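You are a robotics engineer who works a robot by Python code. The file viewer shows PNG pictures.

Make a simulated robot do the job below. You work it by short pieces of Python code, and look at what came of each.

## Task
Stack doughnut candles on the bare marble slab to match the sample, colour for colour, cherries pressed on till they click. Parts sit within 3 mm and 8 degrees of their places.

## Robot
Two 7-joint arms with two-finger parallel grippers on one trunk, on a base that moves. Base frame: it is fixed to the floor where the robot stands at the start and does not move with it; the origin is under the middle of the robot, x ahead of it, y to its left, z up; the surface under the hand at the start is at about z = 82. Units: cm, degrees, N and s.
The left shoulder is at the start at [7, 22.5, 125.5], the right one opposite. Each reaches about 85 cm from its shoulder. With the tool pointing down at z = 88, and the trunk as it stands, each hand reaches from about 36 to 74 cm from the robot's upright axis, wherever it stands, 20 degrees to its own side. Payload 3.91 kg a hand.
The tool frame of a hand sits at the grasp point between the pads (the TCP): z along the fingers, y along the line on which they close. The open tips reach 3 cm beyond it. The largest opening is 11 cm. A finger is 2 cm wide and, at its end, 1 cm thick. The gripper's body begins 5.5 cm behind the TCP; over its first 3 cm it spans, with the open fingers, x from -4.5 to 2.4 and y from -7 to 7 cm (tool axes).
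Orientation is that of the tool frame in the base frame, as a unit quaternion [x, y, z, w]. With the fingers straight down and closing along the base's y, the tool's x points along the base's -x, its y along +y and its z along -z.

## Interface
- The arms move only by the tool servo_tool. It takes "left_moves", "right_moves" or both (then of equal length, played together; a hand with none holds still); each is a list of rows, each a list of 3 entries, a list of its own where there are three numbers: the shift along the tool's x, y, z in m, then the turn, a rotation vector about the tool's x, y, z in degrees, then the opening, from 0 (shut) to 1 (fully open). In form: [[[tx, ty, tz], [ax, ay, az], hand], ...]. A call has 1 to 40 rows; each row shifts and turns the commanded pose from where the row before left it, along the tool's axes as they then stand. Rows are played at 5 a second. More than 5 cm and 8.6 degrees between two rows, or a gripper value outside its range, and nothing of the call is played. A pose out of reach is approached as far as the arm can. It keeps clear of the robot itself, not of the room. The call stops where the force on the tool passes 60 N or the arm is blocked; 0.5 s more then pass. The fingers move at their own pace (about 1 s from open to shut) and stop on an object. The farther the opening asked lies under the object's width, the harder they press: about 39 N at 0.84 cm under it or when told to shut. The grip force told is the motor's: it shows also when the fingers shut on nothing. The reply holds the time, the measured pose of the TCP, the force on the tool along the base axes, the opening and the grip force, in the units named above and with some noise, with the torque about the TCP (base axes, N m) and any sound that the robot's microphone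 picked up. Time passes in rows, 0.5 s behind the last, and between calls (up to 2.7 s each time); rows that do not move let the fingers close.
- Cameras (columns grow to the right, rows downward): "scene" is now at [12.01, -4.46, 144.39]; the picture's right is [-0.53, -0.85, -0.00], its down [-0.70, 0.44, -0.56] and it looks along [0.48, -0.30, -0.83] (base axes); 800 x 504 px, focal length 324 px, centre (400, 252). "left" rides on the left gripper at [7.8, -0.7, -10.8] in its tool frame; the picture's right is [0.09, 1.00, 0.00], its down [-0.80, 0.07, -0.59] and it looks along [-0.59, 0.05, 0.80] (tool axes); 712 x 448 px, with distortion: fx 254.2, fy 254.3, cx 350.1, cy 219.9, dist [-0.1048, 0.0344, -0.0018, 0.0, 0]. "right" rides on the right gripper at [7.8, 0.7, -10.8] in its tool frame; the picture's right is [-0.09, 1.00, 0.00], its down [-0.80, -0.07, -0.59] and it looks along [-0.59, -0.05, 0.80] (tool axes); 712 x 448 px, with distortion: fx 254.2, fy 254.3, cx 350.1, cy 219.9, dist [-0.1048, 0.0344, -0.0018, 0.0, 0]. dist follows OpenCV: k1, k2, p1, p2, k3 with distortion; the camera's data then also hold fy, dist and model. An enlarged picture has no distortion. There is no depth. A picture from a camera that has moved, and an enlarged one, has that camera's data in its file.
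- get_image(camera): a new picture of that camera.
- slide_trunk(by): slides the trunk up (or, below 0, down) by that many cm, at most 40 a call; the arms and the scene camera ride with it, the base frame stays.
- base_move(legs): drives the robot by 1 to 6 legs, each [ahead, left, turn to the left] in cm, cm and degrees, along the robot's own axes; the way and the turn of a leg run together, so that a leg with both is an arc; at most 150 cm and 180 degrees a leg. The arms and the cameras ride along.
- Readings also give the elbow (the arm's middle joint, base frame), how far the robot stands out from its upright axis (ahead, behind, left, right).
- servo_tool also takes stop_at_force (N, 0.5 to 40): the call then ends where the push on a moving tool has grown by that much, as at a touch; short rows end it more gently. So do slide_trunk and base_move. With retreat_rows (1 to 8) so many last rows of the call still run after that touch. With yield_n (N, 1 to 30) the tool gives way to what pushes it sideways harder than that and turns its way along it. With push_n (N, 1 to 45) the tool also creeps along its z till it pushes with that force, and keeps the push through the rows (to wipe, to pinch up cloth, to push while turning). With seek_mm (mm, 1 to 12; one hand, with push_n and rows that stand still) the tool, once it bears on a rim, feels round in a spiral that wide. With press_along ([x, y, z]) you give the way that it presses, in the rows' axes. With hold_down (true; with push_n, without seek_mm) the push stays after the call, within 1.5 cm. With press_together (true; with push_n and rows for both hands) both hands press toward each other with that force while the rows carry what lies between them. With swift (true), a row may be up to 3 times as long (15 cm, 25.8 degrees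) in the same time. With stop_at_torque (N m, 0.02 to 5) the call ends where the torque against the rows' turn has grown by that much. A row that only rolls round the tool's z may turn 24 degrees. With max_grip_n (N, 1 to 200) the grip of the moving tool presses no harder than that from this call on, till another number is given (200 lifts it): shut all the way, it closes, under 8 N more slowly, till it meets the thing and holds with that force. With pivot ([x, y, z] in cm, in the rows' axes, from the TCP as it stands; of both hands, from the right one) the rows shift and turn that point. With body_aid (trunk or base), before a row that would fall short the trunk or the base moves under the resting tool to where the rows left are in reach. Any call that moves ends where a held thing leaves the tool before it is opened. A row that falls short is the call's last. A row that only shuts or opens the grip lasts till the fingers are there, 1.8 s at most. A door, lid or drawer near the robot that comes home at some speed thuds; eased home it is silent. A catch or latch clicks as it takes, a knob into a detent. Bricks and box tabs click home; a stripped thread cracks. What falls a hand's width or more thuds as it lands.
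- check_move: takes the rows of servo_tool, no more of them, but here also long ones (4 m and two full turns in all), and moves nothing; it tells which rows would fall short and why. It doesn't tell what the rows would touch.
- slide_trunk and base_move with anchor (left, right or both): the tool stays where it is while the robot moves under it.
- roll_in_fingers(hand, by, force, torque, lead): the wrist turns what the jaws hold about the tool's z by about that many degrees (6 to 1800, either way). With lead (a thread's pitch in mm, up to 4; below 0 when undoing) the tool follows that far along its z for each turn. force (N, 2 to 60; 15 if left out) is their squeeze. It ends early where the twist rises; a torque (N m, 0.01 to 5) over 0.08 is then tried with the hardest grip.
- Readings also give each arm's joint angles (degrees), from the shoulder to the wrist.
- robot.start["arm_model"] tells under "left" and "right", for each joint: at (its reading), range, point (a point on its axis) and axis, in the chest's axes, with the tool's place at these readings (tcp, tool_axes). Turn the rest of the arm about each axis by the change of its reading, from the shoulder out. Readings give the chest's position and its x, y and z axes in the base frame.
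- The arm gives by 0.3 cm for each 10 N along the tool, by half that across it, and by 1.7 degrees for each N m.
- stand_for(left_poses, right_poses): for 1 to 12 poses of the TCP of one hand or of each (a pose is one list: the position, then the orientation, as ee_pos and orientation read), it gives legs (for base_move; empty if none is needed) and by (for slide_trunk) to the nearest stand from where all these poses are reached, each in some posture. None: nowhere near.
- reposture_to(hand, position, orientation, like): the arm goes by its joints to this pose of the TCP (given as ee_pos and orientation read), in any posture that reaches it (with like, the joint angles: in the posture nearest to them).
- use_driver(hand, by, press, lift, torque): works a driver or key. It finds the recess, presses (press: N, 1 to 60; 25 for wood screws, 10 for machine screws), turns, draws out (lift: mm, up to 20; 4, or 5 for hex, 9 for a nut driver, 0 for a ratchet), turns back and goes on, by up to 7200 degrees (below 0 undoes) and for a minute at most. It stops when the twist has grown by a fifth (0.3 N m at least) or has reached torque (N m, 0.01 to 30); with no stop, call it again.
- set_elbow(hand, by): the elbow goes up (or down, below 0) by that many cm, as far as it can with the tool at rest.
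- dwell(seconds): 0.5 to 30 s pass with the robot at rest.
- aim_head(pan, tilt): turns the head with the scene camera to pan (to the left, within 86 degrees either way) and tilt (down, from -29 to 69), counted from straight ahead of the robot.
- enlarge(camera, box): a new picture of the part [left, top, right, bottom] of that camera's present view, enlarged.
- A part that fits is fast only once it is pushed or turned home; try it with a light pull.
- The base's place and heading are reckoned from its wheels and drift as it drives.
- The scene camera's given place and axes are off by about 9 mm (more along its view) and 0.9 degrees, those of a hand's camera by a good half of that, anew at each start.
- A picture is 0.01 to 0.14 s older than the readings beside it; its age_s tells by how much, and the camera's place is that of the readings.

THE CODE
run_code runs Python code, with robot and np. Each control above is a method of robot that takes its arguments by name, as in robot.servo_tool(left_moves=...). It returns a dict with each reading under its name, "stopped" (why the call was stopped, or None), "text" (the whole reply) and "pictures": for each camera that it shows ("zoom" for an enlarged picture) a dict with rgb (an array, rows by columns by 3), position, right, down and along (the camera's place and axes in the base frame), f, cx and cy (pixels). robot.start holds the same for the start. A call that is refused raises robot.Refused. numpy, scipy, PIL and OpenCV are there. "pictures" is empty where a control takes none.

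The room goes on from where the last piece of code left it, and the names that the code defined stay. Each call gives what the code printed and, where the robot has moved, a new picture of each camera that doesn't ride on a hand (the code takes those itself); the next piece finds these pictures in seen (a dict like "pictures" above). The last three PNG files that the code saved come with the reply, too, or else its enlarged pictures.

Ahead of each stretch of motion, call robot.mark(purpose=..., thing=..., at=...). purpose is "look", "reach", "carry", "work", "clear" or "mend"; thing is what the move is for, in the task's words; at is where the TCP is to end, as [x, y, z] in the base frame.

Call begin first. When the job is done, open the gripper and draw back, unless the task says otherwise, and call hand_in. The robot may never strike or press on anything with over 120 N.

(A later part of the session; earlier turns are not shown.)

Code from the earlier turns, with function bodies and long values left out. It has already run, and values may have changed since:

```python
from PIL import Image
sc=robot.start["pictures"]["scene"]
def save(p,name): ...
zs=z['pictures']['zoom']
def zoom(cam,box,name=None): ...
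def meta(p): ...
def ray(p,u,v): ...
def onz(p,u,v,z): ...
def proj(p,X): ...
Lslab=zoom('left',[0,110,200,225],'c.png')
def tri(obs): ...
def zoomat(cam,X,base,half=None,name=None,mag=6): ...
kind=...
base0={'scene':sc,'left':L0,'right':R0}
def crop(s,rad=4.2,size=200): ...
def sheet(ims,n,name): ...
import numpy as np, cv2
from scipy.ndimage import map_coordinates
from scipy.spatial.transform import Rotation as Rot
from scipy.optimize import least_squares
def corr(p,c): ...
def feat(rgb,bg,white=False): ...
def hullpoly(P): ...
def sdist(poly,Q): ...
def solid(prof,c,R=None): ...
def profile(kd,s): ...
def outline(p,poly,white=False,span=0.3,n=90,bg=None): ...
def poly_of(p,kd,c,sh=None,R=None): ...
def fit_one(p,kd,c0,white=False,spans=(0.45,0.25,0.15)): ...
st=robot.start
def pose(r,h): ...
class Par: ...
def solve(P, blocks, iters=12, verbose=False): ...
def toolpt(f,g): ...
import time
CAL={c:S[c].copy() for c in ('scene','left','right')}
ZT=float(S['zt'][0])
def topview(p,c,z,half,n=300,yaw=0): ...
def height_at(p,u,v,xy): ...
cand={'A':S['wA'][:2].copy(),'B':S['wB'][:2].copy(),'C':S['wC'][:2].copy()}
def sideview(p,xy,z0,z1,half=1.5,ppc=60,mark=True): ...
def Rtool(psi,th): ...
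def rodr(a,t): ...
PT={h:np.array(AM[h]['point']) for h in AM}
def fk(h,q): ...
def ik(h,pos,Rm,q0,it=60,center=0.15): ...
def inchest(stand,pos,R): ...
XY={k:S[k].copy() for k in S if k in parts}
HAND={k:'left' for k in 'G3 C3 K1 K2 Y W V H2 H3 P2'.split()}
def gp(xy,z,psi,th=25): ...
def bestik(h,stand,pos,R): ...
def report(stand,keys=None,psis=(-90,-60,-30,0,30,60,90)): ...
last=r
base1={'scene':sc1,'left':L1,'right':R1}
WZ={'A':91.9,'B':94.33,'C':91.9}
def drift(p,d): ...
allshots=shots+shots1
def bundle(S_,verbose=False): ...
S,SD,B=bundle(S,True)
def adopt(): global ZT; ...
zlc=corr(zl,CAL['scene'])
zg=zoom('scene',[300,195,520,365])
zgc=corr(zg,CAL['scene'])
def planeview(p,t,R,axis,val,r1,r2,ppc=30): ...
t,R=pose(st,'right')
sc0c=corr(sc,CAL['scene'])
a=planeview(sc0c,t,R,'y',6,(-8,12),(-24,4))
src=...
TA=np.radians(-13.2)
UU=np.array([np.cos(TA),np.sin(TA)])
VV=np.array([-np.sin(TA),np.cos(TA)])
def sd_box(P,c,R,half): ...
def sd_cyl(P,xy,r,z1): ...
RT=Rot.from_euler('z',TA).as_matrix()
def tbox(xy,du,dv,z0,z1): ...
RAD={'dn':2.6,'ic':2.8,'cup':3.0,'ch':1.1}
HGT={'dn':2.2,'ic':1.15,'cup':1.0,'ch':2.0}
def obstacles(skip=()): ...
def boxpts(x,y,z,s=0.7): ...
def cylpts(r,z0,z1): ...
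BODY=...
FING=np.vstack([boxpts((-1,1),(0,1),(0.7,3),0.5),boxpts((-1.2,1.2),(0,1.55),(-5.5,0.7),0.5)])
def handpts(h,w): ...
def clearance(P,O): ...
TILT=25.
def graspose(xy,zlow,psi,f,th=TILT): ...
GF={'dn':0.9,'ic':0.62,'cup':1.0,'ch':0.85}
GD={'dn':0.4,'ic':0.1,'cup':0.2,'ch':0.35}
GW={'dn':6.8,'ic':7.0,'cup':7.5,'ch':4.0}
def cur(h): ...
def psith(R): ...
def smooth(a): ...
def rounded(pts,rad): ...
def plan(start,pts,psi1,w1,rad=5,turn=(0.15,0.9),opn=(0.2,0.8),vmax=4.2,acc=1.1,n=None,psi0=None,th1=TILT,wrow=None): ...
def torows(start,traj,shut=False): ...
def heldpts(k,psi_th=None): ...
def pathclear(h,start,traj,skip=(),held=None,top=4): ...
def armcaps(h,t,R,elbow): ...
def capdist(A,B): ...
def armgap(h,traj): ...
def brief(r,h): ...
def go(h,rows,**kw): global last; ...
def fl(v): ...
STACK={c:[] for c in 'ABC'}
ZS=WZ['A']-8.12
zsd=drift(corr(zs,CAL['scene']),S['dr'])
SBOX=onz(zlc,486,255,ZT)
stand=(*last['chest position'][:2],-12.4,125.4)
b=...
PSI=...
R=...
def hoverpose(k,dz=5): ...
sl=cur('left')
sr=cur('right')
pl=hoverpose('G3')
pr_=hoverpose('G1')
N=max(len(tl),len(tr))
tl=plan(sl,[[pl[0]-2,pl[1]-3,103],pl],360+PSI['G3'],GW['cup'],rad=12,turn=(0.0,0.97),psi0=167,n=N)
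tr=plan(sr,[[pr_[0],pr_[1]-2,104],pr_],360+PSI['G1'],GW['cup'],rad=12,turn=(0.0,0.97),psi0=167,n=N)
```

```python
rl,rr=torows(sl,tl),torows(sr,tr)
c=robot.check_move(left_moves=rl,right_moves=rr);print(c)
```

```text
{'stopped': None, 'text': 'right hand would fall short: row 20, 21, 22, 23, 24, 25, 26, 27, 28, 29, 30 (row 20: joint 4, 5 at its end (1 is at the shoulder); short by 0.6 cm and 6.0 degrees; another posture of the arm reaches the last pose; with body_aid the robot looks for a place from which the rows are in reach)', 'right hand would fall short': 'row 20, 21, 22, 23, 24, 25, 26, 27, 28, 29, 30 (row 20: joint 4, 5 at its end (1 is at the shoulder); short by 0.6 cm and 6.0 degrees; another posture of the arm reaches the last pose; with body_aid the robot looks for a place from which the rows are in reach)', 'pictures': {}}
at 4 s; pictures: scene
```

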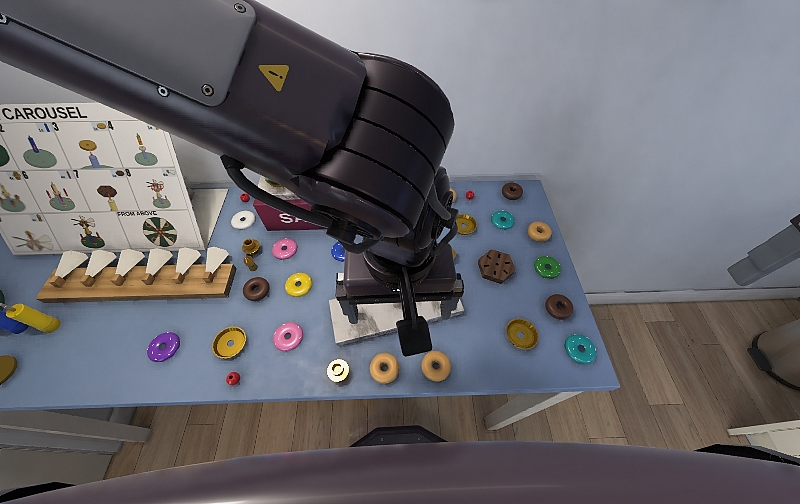

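```python
def retilt(start,traj,a0,a1):
    th0=psith(start[1])[1];N=len(traj);s=np.cumsum([np.linalg.norm(b[0]-a[0]) for a,b in zip([start]+traj,traj)]);s/=s[-1]
    return [(p,Rtool(psith(R)[0],th0+(TILT-th0)*smooth((u-a0)/(a1-a0))),w) for (p,R,w),u in zip(traj,s)]
def maxstep(start,traj): 
    rows=torows(start,traj);return max(np.linalg.norm(r[0]) for r in rows)*100,max(np.linalg.norm(r[1]) for r in rows)
for k in ('G1','G2'):
  for a0 in (0.0,0.5):
    pr_=hoverpose(k);via=[pr_[0]+(3 if k=='G1' else -6),pr_[1]-3,101]
    tr=retilt(sr,plan(sr,[via,pr_],360+PSI[k],GW['cup'],rad=12,turn=(0.0,0.97),psi0=167,n=38),a0,1)
    print(k,a0,maxstep(sr,tr),pathclear('right',sr,tr),robot.check_move(right_moves=torows(sr,tr))['text'])
```

```text
G1 0.0 (np.float64(0.9543784838546439), np.float64(8.077821756220121)) [('C1', (4.05, 37)), ('slab', (9.44, 37)), ('rrack', (22.36, 31)), ('sbox', (34.05, 28))] right hand would fall short: row 26, 27, 28, 30 (row 26: joint 4, 5 at its end (1 is at the shoulder); short by 0.9 cm and 7.0 degrees; another posture of the arm reaches the last pose; with body_aid the robot looks for a place from which the rows are in reach)
G1 0.5 (np.float64(0.9543784838546436), np.float64(8.00411829693277)) [('C1', (4.05, 37)), ('slab', (9.44, 37)), ('rrack', (22.41, 32)), ('wall', (32.16, 24))] every row is in reach
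G2 0.0 (np.float64(1.4075121743922807), np.float64(7.331822120892745)) [('h3', (5.32, 37)), ('rrack', (6.79, 37)), ('H1', (7.27, 37)), ('P3', (7.28, 37))] right hand would fall short: row 34, 35, 36, 37 (row 34: joint 1, 2 at its end (1 is at the shoulder); short by 1.5 cm and 4.0 degrees; another posture of the arm reaches the last pose; with body_aid the robot looks for a place from which the rows are in reach)
G2 0.5 (np.float64(1.4075121743922807), np.float64(7.250443502209758)) [('h3', (5.32, 37)), ('rrack', (6.79, 37)), ('H1', (7.27, 37)), ('P3', (7.28, 37))] right hand would fall short: row 33, 34, 35, 36, 37 (row 33: joint 1, 2 at its end (1 is at the shoulder); short by 0.7 cm and 2.0 degrees; another posture of the arm reaches the last pose; with body_aid the robot looks for a place from which the rows are in reach)
at 4 s; pictures: scene
```

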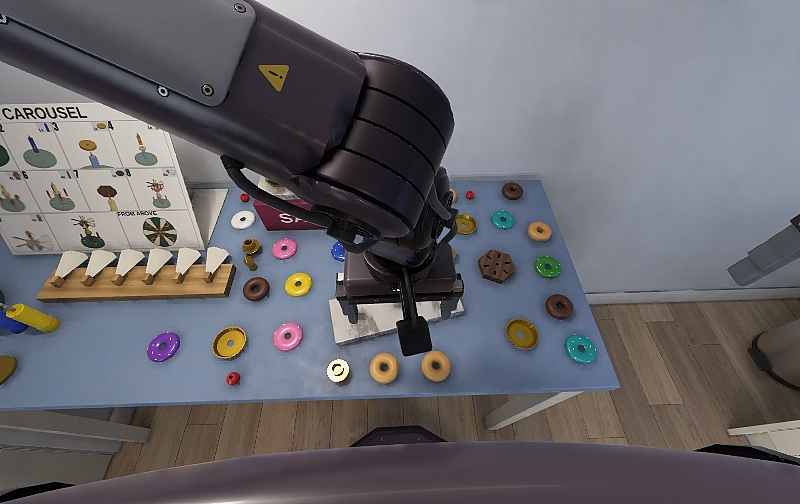

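```python
pr_=hoverpose('G1');via=[pr_[0]+3,pr_[1]-3,101]
tr=retilt(sr,plan(sr,[via,pr_],360+PSI['G1'],GW['cup'],rad=12,turn=(0.0,0.97),psi0=167,n=38),0.5,1)
chain=tr[2::3]+[tr[-1]]
def st_(xy,z,psi): return (graspose(xy,z,psi,1),Rtool(psi,TILT),7)
chain+=[st_(XY['G1'],82.2,20),st_(XY['G1'],93,20),st_(cand['B'],96,0),st_(cand['B'],84,0),st_(cand['B'],96,0),st_(XY['G2'],94,0),st_(XY['G2'],82.2,0),st_(XY['G2'],94,0),st_(cand['C'],96,0),st_(cand['C'],84,0),st_(cand['C'],96,0),st_(XY['P1'],92,30),st_(XY['P1'],82.3,30),st_(cand['C'],96,0),st_(XY['T1'],92,20),st_(XY['T1'],82.2,20),st_(cand['A'],96,0),st_(cand['A'],85,0),st_(cand['A'],96,0),st_(XY['C2'],90,-13),st_(XY['C2'],82.3,-13)]
print(len(chain),robot.check_move(right_moves=torows(sr,chain))['text'])
q0=np.array(last['right_joint angles'])
for dz in (5,10):
  p,Rm=inchest(stand,hoverpose('G1',dz),Rtool(20,TILT))
  for s in ([90,60,-90,130,-60,-20,-40],[60,70,-60,130,-60,-30,-60],[30,60,-40,130,-60,-70,-80],[40,110,-20,130,-70,0,-80]):
    q,e,m,pt=ik('right',p,Rm,s);print(dz,np.round(q),round(e,2),round(m),np.round(pt[3]))
```

```text
34 right hand would fall short: row 16, 17, 18, 19, 22, 23, 24, 25, 26, 27, 28, 30, 31, 32, 33 (row 16: the arm would meet the other arm; short by 9.2 cm and 7.0 degrees; another posture of the arm reaches the last pose; with body_aid the robot looks for a place from which the rows are in reach)
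5 [ 55.  92. -88. 139. -39. -25. -92.] 0.0 5 [  7. -52.  -0.]
5 [ 36.  92. -69. 139. -38. -24. -92.] 0.0 5 [  8. -52.   0.]
5 [  5.  94. -39. 139. -36. -24. -91.] 0.0 5 [  8. -52.   1.]
5 [ 28.  93. -62. 139. -38. -24. -92.] 0.0 5 [  8. -52.   0.]
10 [ 66.  96. -86. 143. -51. -19. -83.] 1.41 1 [  6. -52.   1.]
10 [ 44.  96. -65. 143. -48. -18. -83.] 1.55 1 [  6. -52.   2.]
10 [  6. 102. -30. 143. -41. -17. -81.] 1.99 1 [  8. -52.   6.]
10 [ 34.  97. -55. 143. -47. -18. -82.] 1.63 1 [  6. -52.   3.]
at 4 s; pictures: scene
```

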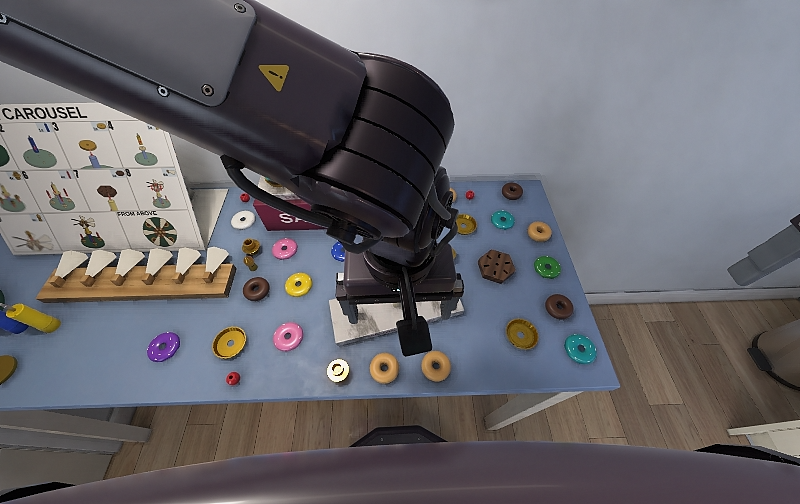

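```python
sl=cur('left');pl=hoverpose('G3')
tl=plan(sl,[[pl[0]-2,pl[1]-3,103],pl],360+PSI['G3'],GW['cup'],rad=12,turn=(0.0,0.97),psi0=167)
rl=torows(sl,tl);c=robot.check_move(left_moves=rl)['text'];print(len(rl),c)
assert c=='every row is in reach'
robot.mark(purpose="reach",thing="gold cup",at=fl(pl))
go('left',rl);print(pl)
def look(h,X,mag=3,name=None):
    t,R=pose(last,h);s=-1 if h=='left' else 1
    b=BASEH[h];Rt=b['R'].inv()
    p=dict(b['p']);p['position']=t+R.apply(Rt.apply(b['p']['position']-b['t']))
    for k in ('right','down','along'): p[k]=R.apply(Rt.apply(b['p'][k]))
    return zoomat(h,X,corr(p,CAL[h]),mag=mag,name=name)
BASEH={h:dict(p={k:v for k,v in base0[h].items() if k!='rgb'},t=pose(st,h)[0],R=pose(st,h)[1]) for h in ('left','right')}
L2=robot.get_image(camera='left')['pictures']['left'];save(L2,'a.png')
z=look('left',[*XY['G3'],ZT+.5],3.5,'b.png');pc=corr(z,CAL['left'])
c,Q,res=fit_one(pc,'cup',[*XY['G3'],ZT],spans=(0.2,0.1));print(c,c[:2]-XY['G3'],np.median(res),meta(z))
```

```text
31 every row is in reach
left t 11.3 pos [39.91 -6.   90.2 ] psi/th [-19.9  24.7] w 7.53 grip 0.0 F [0.0, -0.2, 0.1] M [-0.01, -0.03, -0.02] q [98, 100, -130, 138, -42, -32, -77] stopped None chest z 125.89
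   >> left joints allow a turn about the tool's z of: [90.0, -250.0]
[39.89962183 -6.15275285 90.25630297]
[40.9188272  -6.56319131 81.93589226] [ 0.07951275 -0.06841832] -1.370447767710516 {'position': [42.58, -6.12, 103.41], 'right': [-0.2636, -0.9638, 0.0382], 'down': [-0.9419, 0.2657, 0.2056], 'along': [-0.2084, 0.0183, -0.9778], 'f': 861.7, 'cx': 334.7, 'cy': 332.6, 'age_s': 0.033}
at 11 s; pictures: scene, a.png, b.png
```

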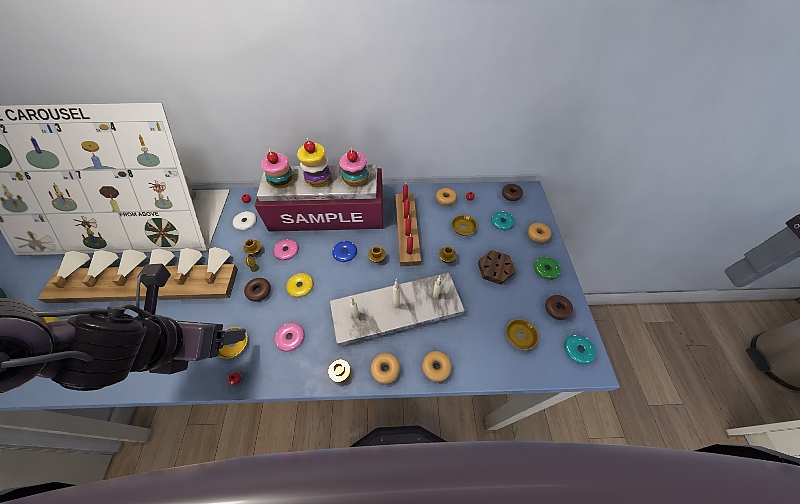

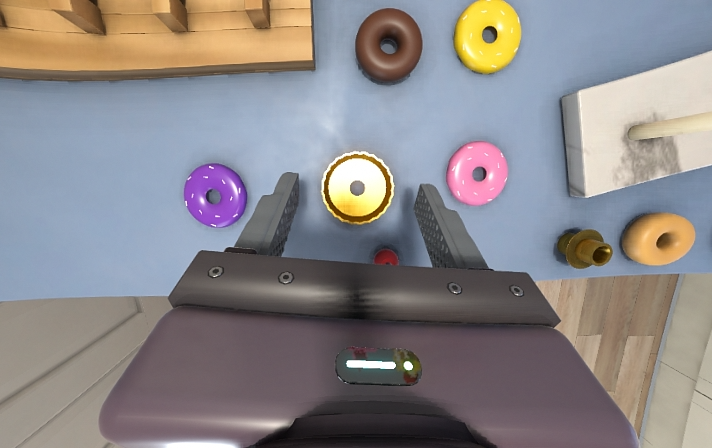

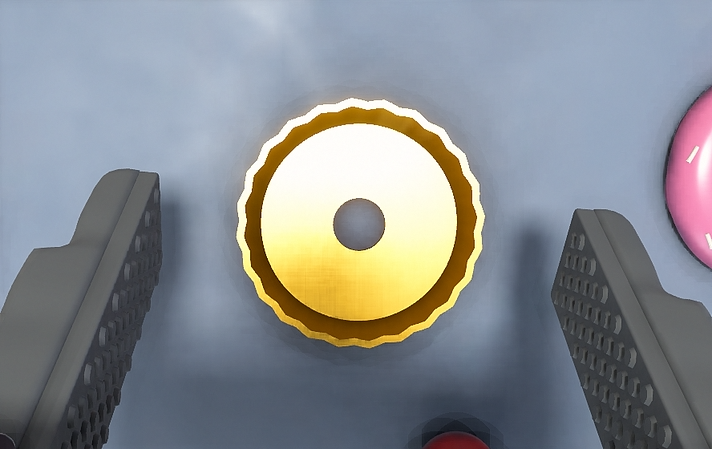

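```python
EP=[2]
def addshots(cam,ks,mag=3.5,show=None):
    ims=[]
    for k in ks:
        X=[*XY[k],ZT+.7]
        z=look(cam,X,mag) if cam!='scene' else zoomat('scene',X,corr(robot.get_image(camera='scene')['pictures']['scene'],CAL['scene']))
        pc=corr(z,CAL[cam]);c,Q,res=fit_one(pc,kind[k],[*XY[k],ZT],k=='W',spans=(0.25,0.12))
        s=dict(cam=cam,k=k,p=z,epoch=EP[0],Q=Q,c=c);print(cam,k,np.round(c[:2]-XY[k],2),len(Q),np.round(np.median(res),1),np.round(np.median(abs(res)),1))
        if len(Q)>60 and np.median(abs(res))<3: allshots.append(s)
        im=z['rgb'].astype('uint8').copy();cv2.polylines(im,[poly_of(pc,kind[k],c).astype(np.int32)],True,(0,255,0),1)
        ims.append(crop(dict(s,p=dict(pc,rgb=im)),3.2,300))
    EP[0]+=1
    if show: sheet(ims,min(4,len(ims)),show)
addshots('left',['G3','V','K1','C3','Y','P2'],3.5,'a.png')
t0=time.time();S,SD,B=bundle(S);adopt();print(time.time()-t0)
for k in ('left','right','scene','zt','dn','ic','cup','G3','wA','wB','wC',('left',2),('left',1),('left',0)): print(k,np.round(S[k],2),np.round(SD[k],2))
print(last['left_elbow'])
sc2=robot.get_image(camera='scene')['pictures']['scene'];zw=zoom('scene',[420,150,553,234],'b.png');print(meta(zw))
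```

```text
left G3 [-0.02 -0.06] 90 -2.5 3.0
left V [ 0.13 -0.03] 90 0.3 0.4
left K1 [ 0.11 -0.16] 90 1.0 1.0
left C3 [ 0.18 -0.12] 90 -0.0 0.5
left Y [ 0.17 -0.17] 85 1.0 1.0
left P2 [ 0.03 -0.32] 90 1.3 1.3
17.713116884231567
left [-0.41 -0.14 -0.39  0.29 -0.42 -0.43] [0.02 0.04 0.08 0.06 0.05 0.05]
right [ 0.35 -0.03  0.69  0.5  -0.31 -0.03] [0.02 0.04 0.08 0.06 0.05 0.06]
scene [-0.07  1.2   2.34  0.38  0.27  0.5 ] [0.05 0.06 0.09 0.06 0.06 0.06]
zt [81.96] [0.09]
dn [2.59 0.44 1.64] [0.   0.05 0.06]
ic [ 2.8   0.9   0.77 -0.01] [0.   0.2  0.08 0.03]
cup [2.99 2.35 0.79] [0.   0.04 0.03]
G3 [40.93 -6.53] [0.04 0.03]
wA [ 39.6  -30.13  91.79] [0.04 0.03 0.09]
wB [ 39.58 -38.13  94.21] [0.04 0.03 0.09]
wC [ 39.57 -46.13  91.78] [0.04 0.03 0.09]
('left', 2) [ 0.   -0.    0.05  0.   -0.06  0.01] [0.03 0.03 0.03 0.05 0.05 0.04]
('left', 1) [-0.01  0.04 -0.04  0.01  0.02 -0.05] [0.03 0.03 0.02 0.05 0.04 0.04]
('left', 0) [ 0.    0.01  0.02 -0.04  0.02  0.02] [0.03 0.03 0.03 0.05 0.05 0.04]
[14.92, 21.72, 124.13]
{'position': [13.03, -31.77, 144.69], 'right': [-0.2508, -0.968, 0.0001], 'down': [-0.8041, 0.2083, -0.5569], 'along': [0.5391, -0.1397, -0.8306], 'f': 1946.8, 'cx': -119.0, 'cy': 612.0, 'age_s': 0.044}
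at 11 s; pictures: a.png, b.png
```

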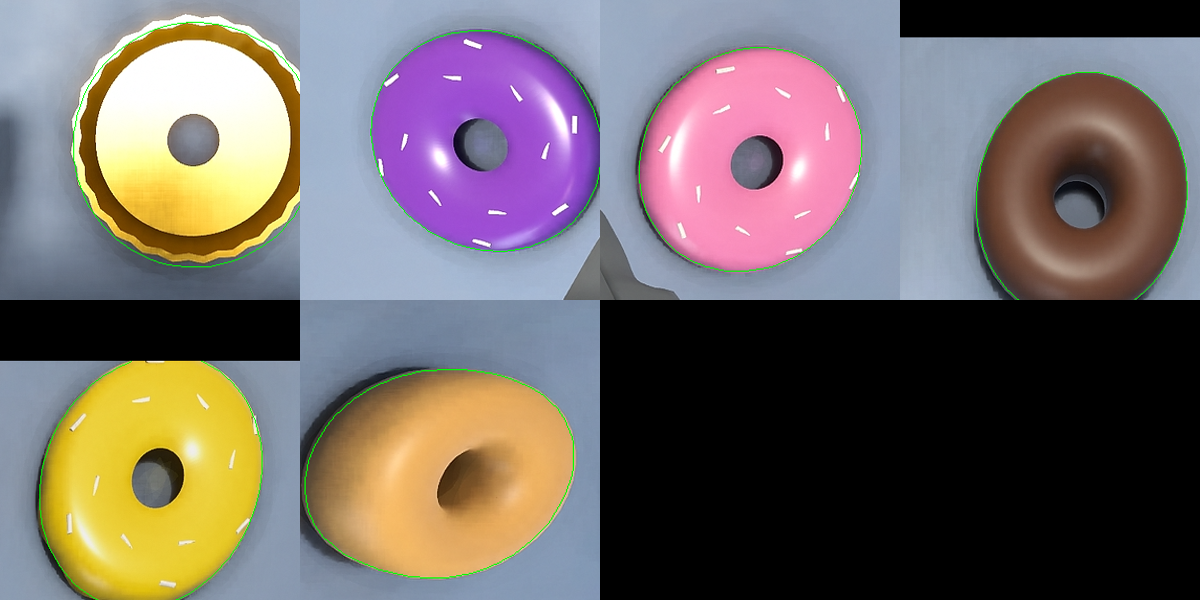

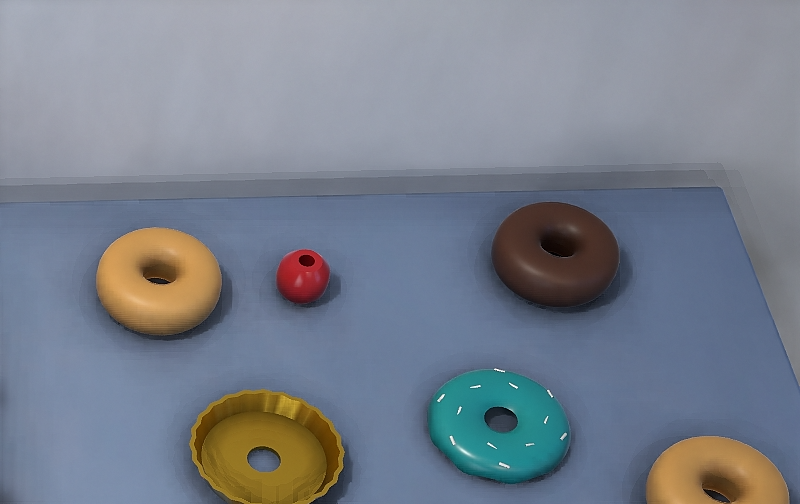

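```python
def camS(p,cam,ep):
    q=corr(p,S[cam]+S.get((cam,ep),np.zeros(6)));return drift(q,S['dr']) if ep==0 else q
zwc=corr(zw,CAL['scene']);print('back edge u',[onz(zwc,u,v,81.75)[:2]@UU for u,v in [(721,187),(0,203)]])
Lc=camS(Lslab,'left',0)
def wall(p,a,b,z0,z1,ppc=60):
    a=np.array(a);b=np.array(b);L=np.linalg.norm(b-a);ss=np.arange(0,L,1/ppc);zz=np.arange(z1,z0,-1/ppc);Z,Sg=np.meshgrid(zz,ss,indexing='ij')
    X=np.stack([a[0]+(b-a)[0]*Sg/L,a[1]+(b-a)[1]*Sg/L,Z],-1);uv=proj(p,X.reshape(-1,3)).reshape(*Z.shape,2).astype('float32')-0.5
    im=cv2.remap(p['rgb'].astype('uint8'),uv[...,0],uv[...,1],cv2.INTER_CUBIC);im=np.clip(255*(im/255.)**0.6,0,255).astype('uint8')
    for k in np.arange(np.ceil(z0),z1,0.5):
        y=int(round((z1-k)*ppc));cv2.line(im,(0,y),(25,y),(255,0,0),1);cv2.putText(im,str(k),(28,y+4),0,.4,(255,0,0),1)
    return im
x0=cand['A'][0];y0=cand['A'][1]+4.5
w1=wall(Lc,[x0+5.5,y0],[x0-5.5,y0],80.8,84.5,100)
zn=look('left',[x0,y0,83],3);w2=wall(corr(zn,CAL['left']),[x0+5.5,y0],[x0-5.5,y0],80.8,84.5,100)
sheet([w1,w2],1,'a.png')
ims=[]
for s in allshots:
    if s['k']=='G3' and s['cam']!='scene':
        p=camS(s['p'],s['cam'],s['epoch']);u,v=proj(p,[*XY['G3'],82]);x0_,y0_=int(u)-50,int(v)-50
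        im=cv2.resize(p['rgb'][y0_:y0_+100,x0_:x0_+100].astype('uint8'),(500,500),interpolation=cv2.INTER_CUBIC)
        for zz,col in ((81.66,(255,0,0)),(81.96,(0,255,0))):
            uv=(proj(p,solid([[0.65,zz]],[*XY['G3'],0]))-[x0_,y0_])*5
            for q in uv[::2]: cv2.circle(im,tuple(int(x) for x in q),1,col,-1)
        ims.append(im)
sheet(ims,2,'b.png')
```

```text
back edge u [np.float64(82.59912330253056), np.float64(82.6872666669156)]
at 11 s; pictures: a.png, b.png
```

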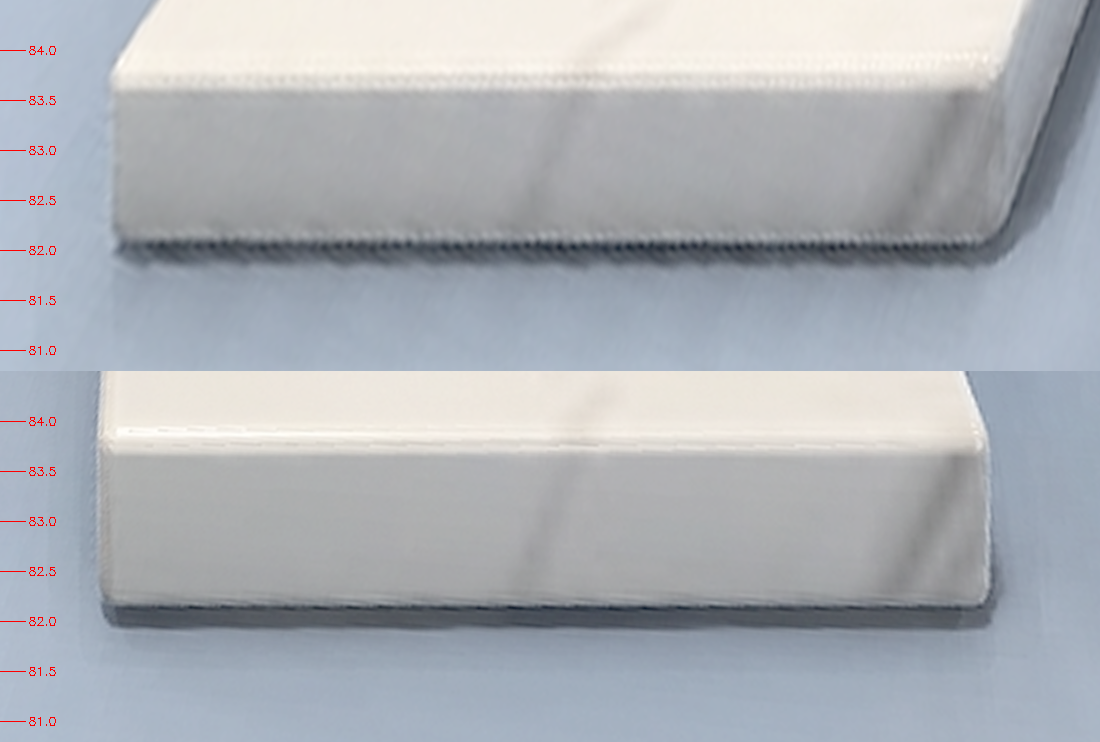

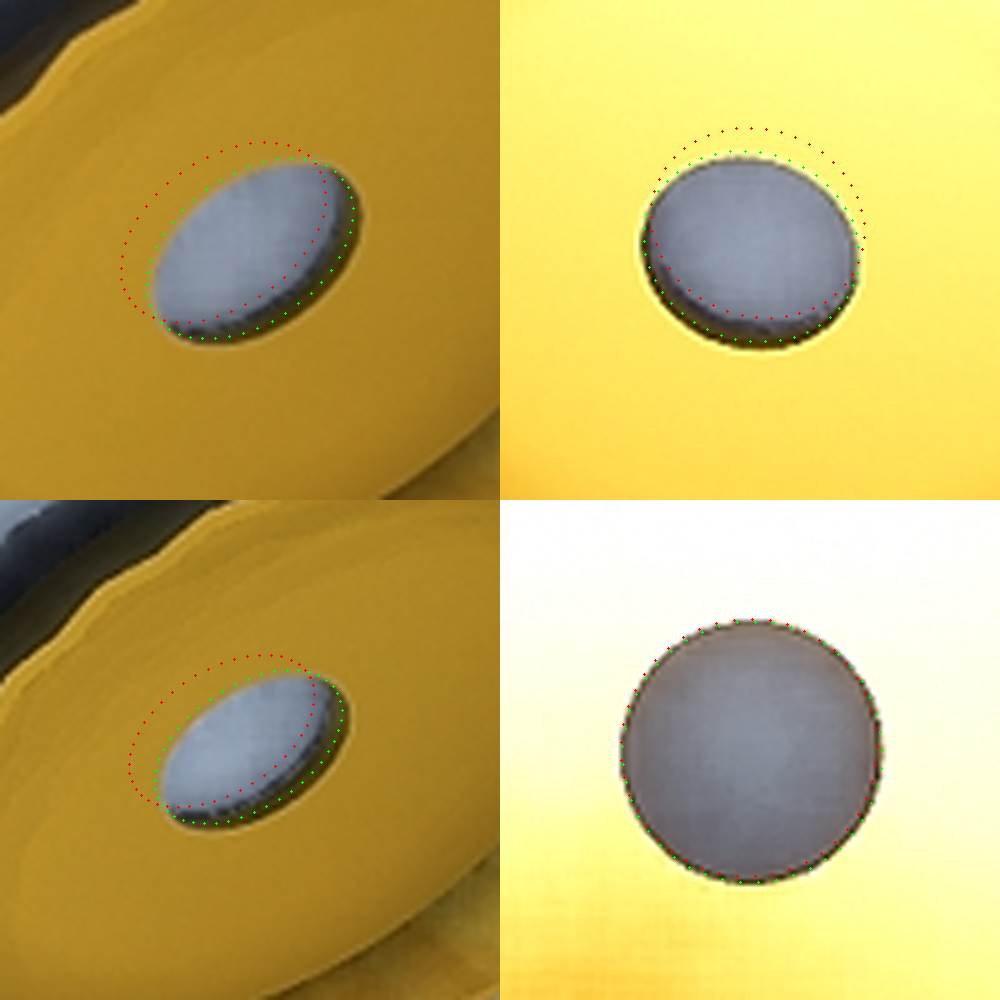

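```python
ZTT=81.85;ZS=83.66
def grasp(h,k,xy=None,force=15,dz=0):
    kd=kind[k];xy=XY[k] if xy is None else xy
    p=graspose(xy,ZTT+GD[kd]+dz,PSI[k],GF[kd]);s=cur(h);s=(s[0],s[1],GW[kd])
    tr=plan(s,[[p[0],p[1],p[2]+(s[0][2]-p[2])*0.45],p],PSI[k],GW[kd],rad=2,turn=(0,0.6),acc=0.7)
    print('clear',pathclear(h,s,tr,skip=(k,)))
    rows=torows(s,tr)+[[[0,0,0],[0,0,0],0.0]]
    robot.mark(purpose="reach",thing=NAME[k],at=fl(p))
    r=go(h,rows,max_grip_n=force);print('aim',np.round(p,2))
    t,R=pose(r,h);HELD[h]=dict(k=k,base=R.inv().apply(np.array([*xy,ZTT])-t),up=R.inv().apply([0,0,1]))
    return r
NAME={k:{'P':'plain doughnut','C':'chocolate doughnut','T':'teal icing','K':'pink icing','Y':'yellow icing','W':'white icing','V':'purple icing','G':'gold cup','H':'cherry'}[k[0]] for k in HAND}
HELD={}
def carryplan(h,c,vias=None,over=0.7,lift=7,psi=0,rad=6,turn=(0.15,0.85)):
    H=HELD[h];s=cur(h);R=Rtool(psi,TILT)
    p=np.array([*cand[c],WZ[c]+over])-R.apply(H['base'])
    if vias is None:
        d=s[0][:2]-p[:2];d/=np.linalg.norm(d)
        vias=[s[0]+[0,0,lift],[*(p[:2]+d*7),p[2]+1.0]]
    tr=plan(s,list(vias)+[p],psi,s[2],rad=rad,turn=turn)
    rows=torows(s,tr,shut=True)
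    print('rows',len(rows),'clear',pathclear(h,s,tr,held=H['k']),'armgap',armgap(h,tr))
    ck=robot.check_move(**{h+'_moves':rows})['text'];print(ck)
    return rows,p,ck
def carry(h,c,**kw):
    rows,p,ck=carryplan(h,c,**kw);assert ck=='every row is in reach'
    robot.mark(purpose="carry",thing=NAME[HELD[h]['k']],at=fl(p));r=go(h,rows);print('aim',np.round(p,2));return r
r=grasp('left','G3',np.array([40.92,-6.55]))
z=look('left',[*XY['G3'],ZT+.5],3,'a.png')
rows,p,ck=carryplan('left','A')
```

```text
clear [('K1', (2.87, 4)), ('H3', (3.07, 5)), ('V', (4.21, 5)), ('C3', (7.68, 5))]
left t 14.4 pos [39.96 -6.26 85.47] psi/th [-19.9  24.9] w 5.84 grip 12.3 F [0.0, -0.4, 1.0] M [0.01, 0.02, -0.02] q [84, 92, -128, 132, -26, -34, -82] stopped None chest z 125.62
   >> left joints allow a turn about the tool's z of: [90.0, -250.0]
aim [39.98 -6.21 85.17]
rows 11 clear [('wickA', (1.17, 9)), ('neckA', (1.99, 9)), ('H3', (2.78, 0)), ('wickB', (3.68, 10))] armgap 25.2
every row is in reach
at 14 s; pictures: scene, a.png
```

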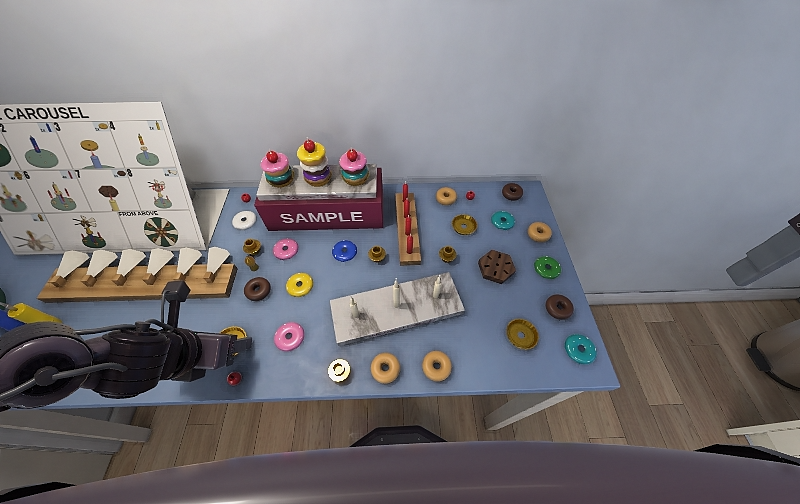

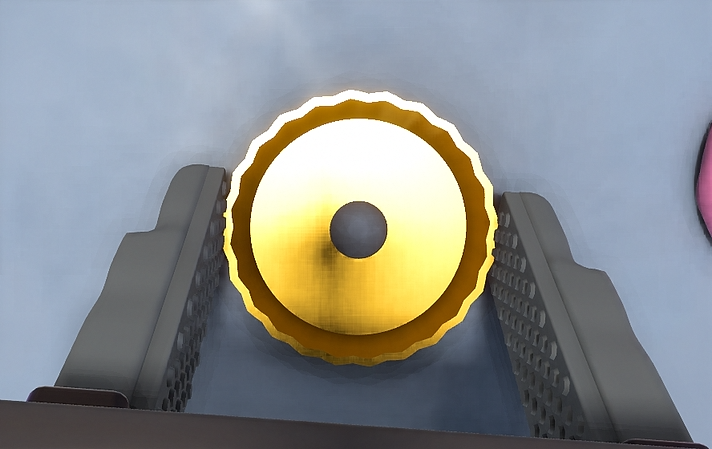

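```python
g=robot.get_image(camera='left');print(g.keys(),g['text'])
def campose(h,p):
    b=BASEH[h];Rt=b['R'].inv()
    return None
MT={};
for h,sg in (('left',-1),('right',1)):
    ts=[];Rs=[]
    for p,r_ in ((base0[h],st),):
        t,R=pose(r_,h);Rc=np.array([p['right'],p['down'],p['along']]).T
        print(h,R.inv().apply(p['position']-t),np.round(R.inv().as_matrix()@Rc,4).T)
p=g['pictures']['left'];t,R=pose(last,'left');print(R.inv().apply(p['position']-t),np.round(R.inv().as_matrix()@np.array([p['right'],p['down'],p['along']]).T,4).T,meta(p))
for h in ('left','right'):
    p=base1[h];print(meta(p))
```

```text
dict_keys(['stopped', 'text', 'taken', 'pictures']) taken
left [  7.67172468  -0.69       -10.85467828] [[ 8.890e-02  9.961e-01 -9.000e-04]
 [-8.007e-01  7.080e-02 -5.949e-01]
 [-5.925e-01  5.360e-02  8.037e-01]]
right [  7.81860616   0.69383721 -10.90139384] [[-0.0898  0.996  -0.0014]
 [-0.8013 -0.0731 -0.5938]
 [-0.5915 -0.0522  0.8046]]
[  7.57560608  -0.74006314 -10.83964017] [[ 8.810e-02  9.961e-01 -5.000e-04]
 [-8.018e-01  7.060e-02 -5.935e-01]
 [-5.912e-01  5.270e-02  8.048e-01]] {'position': [42.39, -6.36, 98.49], 'right': [-0.2644, -0.9637, 0.037], 'down': [-0.9426, 0.2664, 0.2016], 'along': [-0.2042, 0.0184, -0.9788], 'f': 254.2, 'cx': 350.1, 'cy': 219.9, 'fy': 254.3, 'dist': [-0.1048, 0.0344, -0.0018, 0.0, 0.0], 'model': 'radial', 'age_s': 0.038}
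{'position': [22.45, -35.42, 115.04], 'right': [0.1294, 0.9916, 0.0025], 'down': [0.7966, -0.1055, 0.5953], 'along': [0.5906, -0.075, -0.8035], 'f': 254.2, 'cx': 350.1, 'cy': 219.9, 'fy': 254.3, 'dist': [-0.1048, 0.0344, -0.0018, 0.0, 0.0], 'model': 'radial', 'age_s': 0.046}
{'position': [11.37, -72.53, 127.17], 'right': [0.2994, 0.9541, 0.0018], 'down': [0.7682, -0.2423, 0.5926], 'along': [0.5659, -0.1761, -0.8055], 'f': 254.2, 'cx': 350.1, 'cy': 219.9, 'fy': 254.3, 'dist': [-0.1048, 0.0344, -0.0018, 0.0, 0.0], 'model': 'radial', 'age_s': 0.041}
at 14 s; pictures: none, as the robot has not moved
```

```python
src=r'''
def circle_edges(p,c3,r,span=0.25,n=72,axes=None,ch=None):
    rgb=cv2.GaussianBlur(np.asarray(p['rgb']).astype('float32'),(0,0),0.8);out=[]
    a1,a2=axes if axes is not None else (np.array([1.,0,0]),np.array([0,1.,0]))
    for a in np.linspace(0,2*np.pi,n,endpoint=False):
        d=a1*np.cos(a)+a2*np.sin(a);q0,q1=proj(p,np.array([c3+d*r*(1-span),c3+d*r*(1+span)]))
        L=np.linalg.norm(q1-q0);t=np.arange(0,L,0.25)/L;Q=q0+(q1-q0)*t[:,None]
        if Q.min()<2 or Q[:,0].max()>rgb.shape[1]-2 or Q[:,1].max()>rgb.shape[0]-2: continue
        v=np.stack([map_coordinates(rgb[...,i],[Q[:,1]-.5,Q[:,0]-.5],order=1) for i in range(3)],1)
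        k=5;dv=v[2*k:]-v[:-2*k];g=np.linalg.norm(dv,axis=1) if ch is None else dv@np.array(ch)
        i=np.argmax(g)
        if g[i]>8: out.append(Q[i+k])
    return np.array(out)
def fit_circle(p,c3,r,spans=(0.45,0.2,0.12),ch=None):
    c3=np.array(c3,float)
    for sp in spans:
        Q=circle_edges(p,c3,r,sp,ch=ch);X=np.array([onz(p,u,v,c3[2]) for u,v in Q])[:,:2]
        f=least_squares(lambda x:np.linalg.norm(X-x[:2],axis=1)-x[2],[c3[0],c3[1],r],loss='cauchy',f_scale=0.012)
        c3[:2]=f.x[:2];r=f.x[2]
    return c3,r,float(np.median(abs(f.fun))),Q
'''
open('vis2.py','w').write(src);exec(src)
zh=[s for s in allshots if s['k']=='G3' and s['epoch']==2][0]['p']
for p in (zh,z):
    pc=corr(p,CAL['left']);print(fit_circle(pc,[*XY['G3'],82.05],0.65)[:3],fit_circle(pc,[*XY['G3'],82.05],2.45,spans=(.1,.05))[:3])
print(last['right_ee_pos'],last['right_orientation'],last['chest position'],meta(robot.get_image(camera='right')['pictures']['right'])['position'],meta(robot.get_image(camera='scene')['pictures']['scene'])['position'],meta(robot.get_image(camera='left')['pictures']['left'])['position'])
print(last['text'])
```

```text
(array([40.9392819 , -6.54790991, 82.05      ]), np.float64(0.6621937186544262), 0.0024108320105413195) (array([40.94152593, -6.54845758, 82.05      ]), np.float64(2.458421154358722), 0.0021582874907013494)
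(array([40.78257579, -6.52535424, 82.05      ]), np.float64(0.6621238383708223), 0.0026497685508333757) (array([40.78522308, -6.52506041, 82.05      ]), np.float64(2.4648232547050215), 0.002585857240196221)
[18.75, -74.74, 116.37] [0.108, 0.994, 0.0, -0.001] [0.65, -28.72, 125.62] [11.46, -72.38, 127.3] [13.04, -31.77, 144.48] [42.39, -6.36, 98.49]
clock: 14.4
left_ee_pos: [39.96, -6.26, 85.47]
left_orientation: [0.962, -0.169, 0.212, 0.037]
left_force: [0.0, -0.4, 1.0]
left_moment: [0.01, 0.02, -0.02]
left_width: 5.84
left_gripper_force: 12.3
left_joint angles: [83.8, 92.5, -127.9, 131.5, -25.7, -34.0, -82.2]
left_elbow: [18.74, 21.2, 124.41]
right_ee_pos: [18.75, -74.74, 116.37]
right_orientation: [0.108, 0.994, 0.0, -0.001]
right_force: [-0.3, -0.1, -0.2]
right_moment: [0.02, 0.01, 0.01]
right_width: 11.0
right_gripper_force: 0.0
right_joint angles: [32.2, 129.4, -15.2, 130.4, -83.6, 39.2, 116.0]
right_elbow: [-10.58, -73.15, 142.3]
left joints allow a turn about the tool's z of: [90.0, -250.0]
trunk travel left (down, up): [-75.0, 19.0]
robot x, y, heading: [0.31, -28.7, -12.4]
stands out: [37.7, 26.5, 59.4, 53.9]
chest position: [0.65, -28.72, 125.62]
chest axes: [[0.9765, -0.2154, -0.0018], [0.2154, 0.9765, 0.0], [0.0017, -0.0004, 1.0]]
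head pan, tilt: [-2.1, 56.1]
at 14 s; pictures: none, as the robot has not moved
```

```python
MOUNT={'left':np.array([7.75,-0.69,-10.85]),'right':np.array([7.75,0.69,-10.85])}
def toolcam(h,p):
    # picture's camera expressed in the tool frame (nominal mount + calibration), free of pose noise
    sg=-1 if h=='left' else 1
    q=dict(p);q['position']=MOUNT[h].copy()
    q['right']=np.array([-sg*0.0890,0.9960,0.0]);q['down']=np.array([-0.8013,-sg*0.0716,-0.5940]);q['along']=np.array([-0.5916,-sg*0.0529,0.8045])
    return corr(q,CAL[h])
def tcp_from(h,p):
    sg=-1 if h=='left' else 1
    Rm=np.array([[-sg*0.0890,0.9960,0.0],[-0.8013,-sg*0.0716,-0.5940],[-0.5916,-sg*0.0529,0.8045]]).T
    R=Rot.from_matrix(np.array([p['right'],p['down'],p['along']]).T@Rm.T)
    return np.array(p['position'])-R.apply(MOUNT[h]),R
t_,R_=tcp_from('left',z);print(t_,psith(R_))
c3=fit_circle(corr(z,CAL['left']),[*XY['G3'],82.05],0.65)[0]
HELD['left']['base']=R_.inv().apply(np.array([c3[0],c3[1],ZTT])-t_);print(HELD)
r=carry('left','A')
t,R=pose(r,'left');hb=t+R.apply(HELD['left']['base'])
za=look('left',hb,3,'a.png');zb_=look('left',hb,8,'b.png');print(hb,tcp_from('left',za)[0],psith(tcp_from('left',za)[1]))
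```

```text
[39.83969671 -6.16086223 85.38590151] (np.float64(-19.977593860050625), np.float64(24.884582600380035))
{'left': {'k': 'G3', 'base': array([-0.57103564,  0.0219971 ,  3.63289269]), 'up': array([ 4.20260357e-01, -4.67851223e-04, -9.07403446e-01])}}
rows 11 clear [('wickA', (1.07, 9)), ('neckA', (1.9, 9)), ('H3', (2.78, 0)), ('K1', (3.69, 0))] armgap 25.2
every row is in reach
left t 17.2 pos [ 38.58 -30.12  95.92] psi/th [-0.2 25.3] w 5.84 grip 12.3 F [0.7, -0.4, -0.6] M [0.0, 0.01, -0.01] q [110, 13, -118, 129, -75, -20, 36] stopped None chest z 125.34
   >> left joints allow a turn about the tool's z of: [220.0, -140.0]
aim [ 38.58 -30.11  96.02]
[ 39.61581076 -30.15714825  92.39151719] [ 38.54109026 -29.84932822  95.97211005] (np.float64(-0.25713498139201385), np.float64(25.230183346388415))
at 17 s; pictures: scene, a.png, b.png
```

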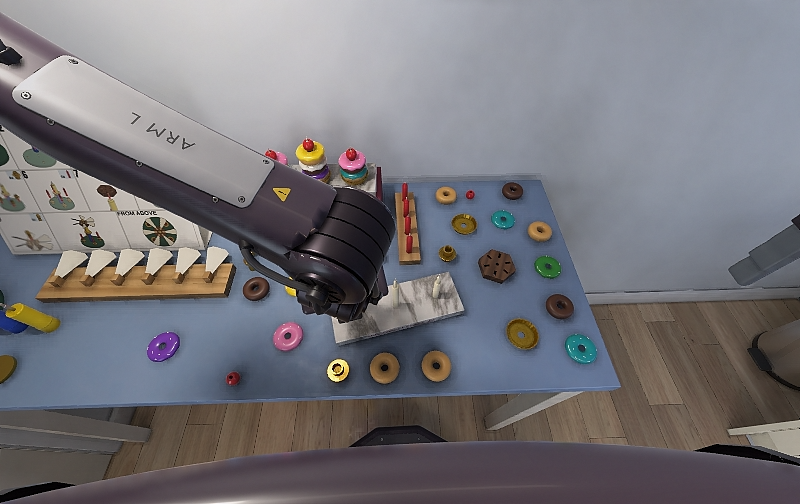

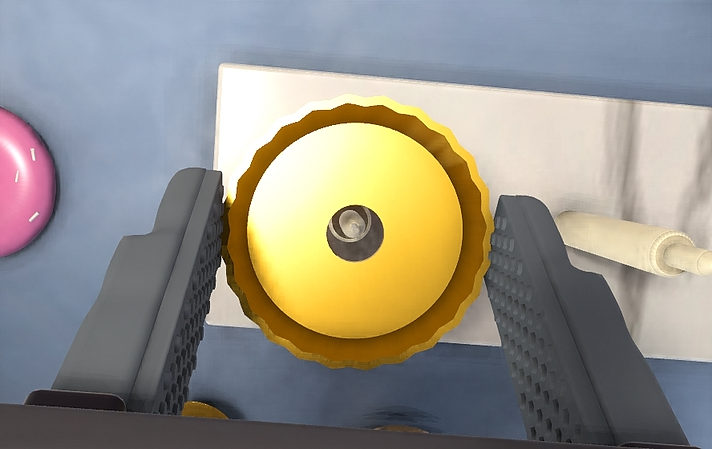

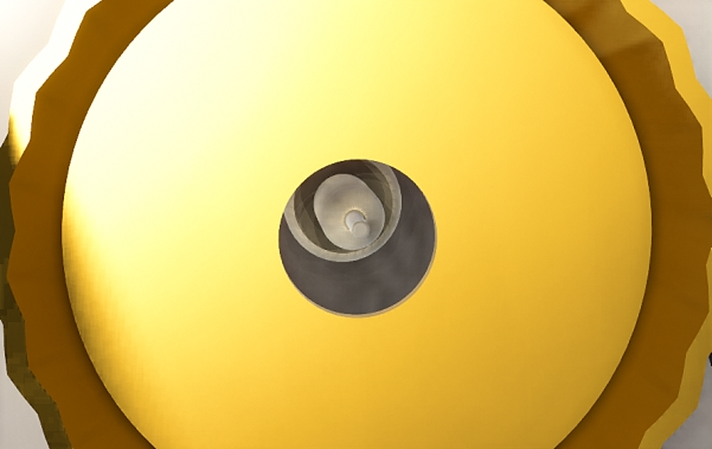

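```python
def overlay(p,circles,name,half=110,scale=4,center=None):
    u,v=proj(p,center if center is not None else circles[0][0]);x0,y0=int(u)-half,int(v)-half
    im=np.array(Image.fromarray(p['rgb'].astype('uint8')).crop((x0,y0,x0+2*half,y0+2*half)).resize((2*half*scale,)*2,Image.BICUBIC))
    im=np.clip(255*(im/255.)**0.75,0,255).astype('uint8')
    for c3,r,col in circles:
        for q in (proj(p,solid([[r,0]],c3))[::2 if r>0.2 else 6]-[x0,y0])*scale: cv2.circle(im,tuple(int(x) for x in q),1,col,-1)
    if name: Image.fromarray(im).save(name)
    return im
def fit_fixed(p,c3,r,mask=None,spans=(0.35,0.18,0.1),ch=None):
    c3=np.array(c3,float)
    for sp in spans:
        Q=circle_edges(p,c3,r,sp,ch=ch,n=90)
        if mask is not None: Q=Q[mask(Q)]
        X=np.array([onz(p,u,v,c3[2]) for u,v in Q])[:,:2]
        f=least_squares(lambda x:np.linalg.norm(X-x,axis=1)-r,c3[:2],loss='cauchy',f_scale=0.01);c3[:2]=f.x
    return c3,int((abs(f.fun)<0.02).sum()),len(Q)
pc=corr(zb_,CAL['left']);t_,R_=tcp_from('left',zb_);hb=t_+R_.apply(HELD['left']['base'])
hc,hr,e,Q=fit_circle(pc,hb+[0,0,0.2],0.66);print('hole',hc,hr,e,'pred',hb)
fc,fr,e,Q=fit_circle(pc,hc,2.46,spans=(0.08,0.04));print('floor',fc,fr,e)
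hp=hullpoly(proj(pc,solid([[hr-0.07,0]],hc)))
sh_,n1,n2=fit_fixed(pc,[hc[0],hc[1],WZ['A']-2.93],0.6,mask=lambda Q:sdist(hp,Q)<0,ch=[-.58,-.58,-.58]);print('shoulder',sh_,n1,n2)
overlay(pc,[(hc,hr,(0,255,0)),(sh_,0.6,(255,0,0)),([sh_[0],sh_[1],WZ['A']],0.08,(0,0,255)),([sh_[0],sh_[1],WZ['A']-1.2],0.3,(0,255,255))],'a.png')
```

```text
hole [ 39.56987176 -29.86401256  92.64239649] 0.6511018879778355 0.004492688414104884 pred [ 39.57295108 -29.87865854  92.44239649]
floor [ 39.56028125 -29.8734181   92.64239649] 2.458770529057681 0.0007978367679477572
shoulder [ 39.56085825 -29.94569859  88.85718475] 45 45
at 17 s; pictures: a.png
```

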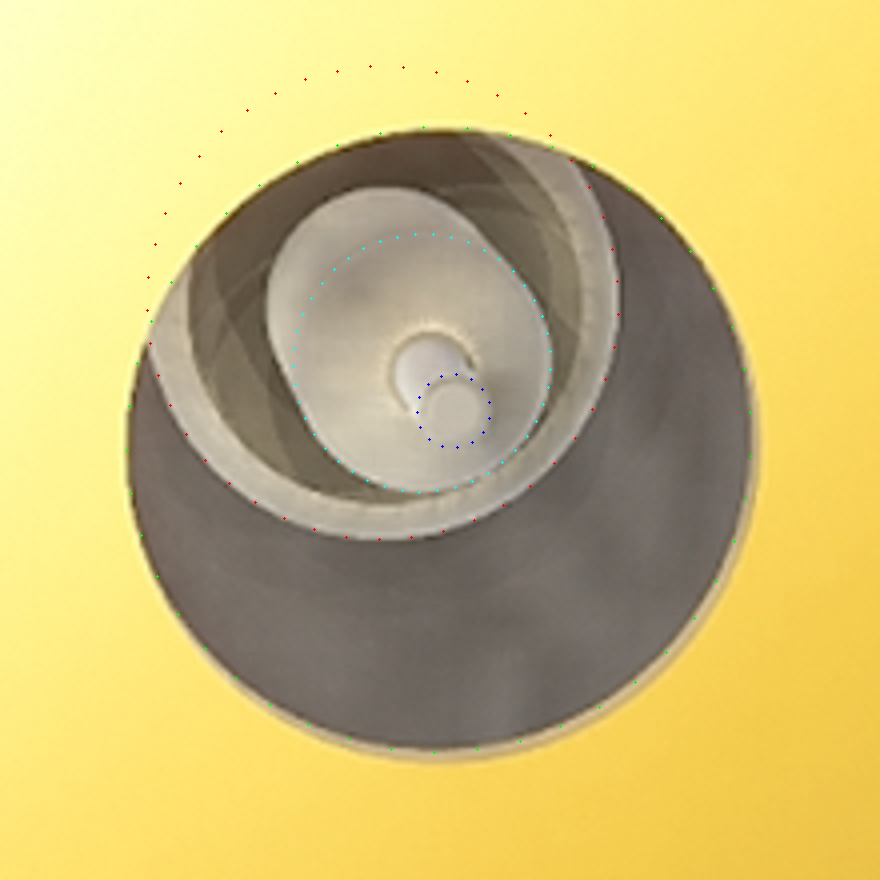

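```python
def linrows(h,d,steps,opening=0.0,R=None):
    # straight shift d (base axes, cm), split by the given fractions; no turn
    R=cur(h)[1] if R is None else R
    steps=np.array(steps,float);steps=steps/steps.sum()
    return [[[float(x) for x in R.inv().apply(np.array(d)*s)/100],[0,0,0],opening] for s in steps]
def vecrows(h,ds,opening=0.0):
    R=cur(h)[1];op=np.broadcast_to(opening,len(ds))
    return [[[float(x) for x in R.inv().apply(np.array(d,float))/100],[0,0,0],float(o)] for d,o in zip(ds,op)]
def measure_cup(h,c,name='a.png'):
    t,R=pose(last,h);hb=t+R.apply(HELD[h]['base']);z=look(h,hb,6);pc=corr(z,CAL[h]);t_,R_=tcp_from(h,z);hb=t_+R_.apply(HELD[h]['base'])
    hc,hr,e,Q=fit_circle(pc,hb+[0,0,0.2],0.66,spans=(0.3,0.15))
    fc,fr,e2,Q=fit_circle(pc,hc,2.46,spans=(0.08,0.04))
    hp=hullpoly(proj(pc,solid([[0.62,0]],fc)))
    zz=WZ[c]-2.93+(t_[2]-t[2])/2
    sh_,n1,n2=fit_fixed(pc,[fc[0],fc[1],zz],0.6,mask=lambda Q:sdist(hp,Q)<0,ch=[-.58,-.58,-.58])
    print('hole',np.round(hc,3),round(hr,3),'floor',np.round(fc,3),round(fr,3),round(e2,4),'pred',np.round(hb,2),'shoulder',np.round(sh_,3),n1,n2,'cam-read',np.round(t_-t,2))
    overlay(pc,[(fc,0.66,(0,255,0)),(sh_,0.6,(255,0,0)),([sh_[0],sh_[1],zz+2.93],0.08,(0,0,255)),([sh_[0],sh_[1],zz+1.73],0.3,(0,255,255))],name,half=90,scale=4)
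    d=sh_[:2]-fc[:2];zb=(hb[2]+t[2]+R.apply(HELD[h]['base'])[2])/2;print('offset',np.round(d,3),'bottom z',round(zb,2));return d,zb
d=np.array([0.0,-0.072]);dz=-(92.42-(WZ['A']-2.83+0.45))
robot.mark(purpose="carry",thing="gold cup",at=fl(cur('left')[0]+[d[0],d[1],ZS-92.42]))
go('left',vecrows('left',[[d[0]*.5,d[1]*.5,dz*.15],[d[0]*.5,d[1]*.5,dz*.35],[0,0,dz*.35],[0,0,dz*.15]]))
d,zb=measure_cup('left','A')
```

```text
left t 18.7 pos [ 38.45 -30.24  93.05] psi/th [-0.3 25.3] w 5.84 grip 11.8 F [0.5, -0.3, 0.4] M [0.0, 0.0, 0.01] q [109, 10, -124, 126, -69, -23, 36] stopped None chest z 125.37
   >> left joints allow a turn about the tool's z of: [220.0, -140.0]
hole [ 39.485 -30.12   89.644] 0.653 floor [ 39.475 -30.129  89.644] 2.461 0.0012 pred [ 39.49 -30.13  89.44] shoulder [ 39.549 -30.096  88.819] 49 52 cam-read [ 0.01  0.14 -0.08]
offset [0.074 0.034] bottom z 89.48
at 19 s; pictures: scene, a.png
```

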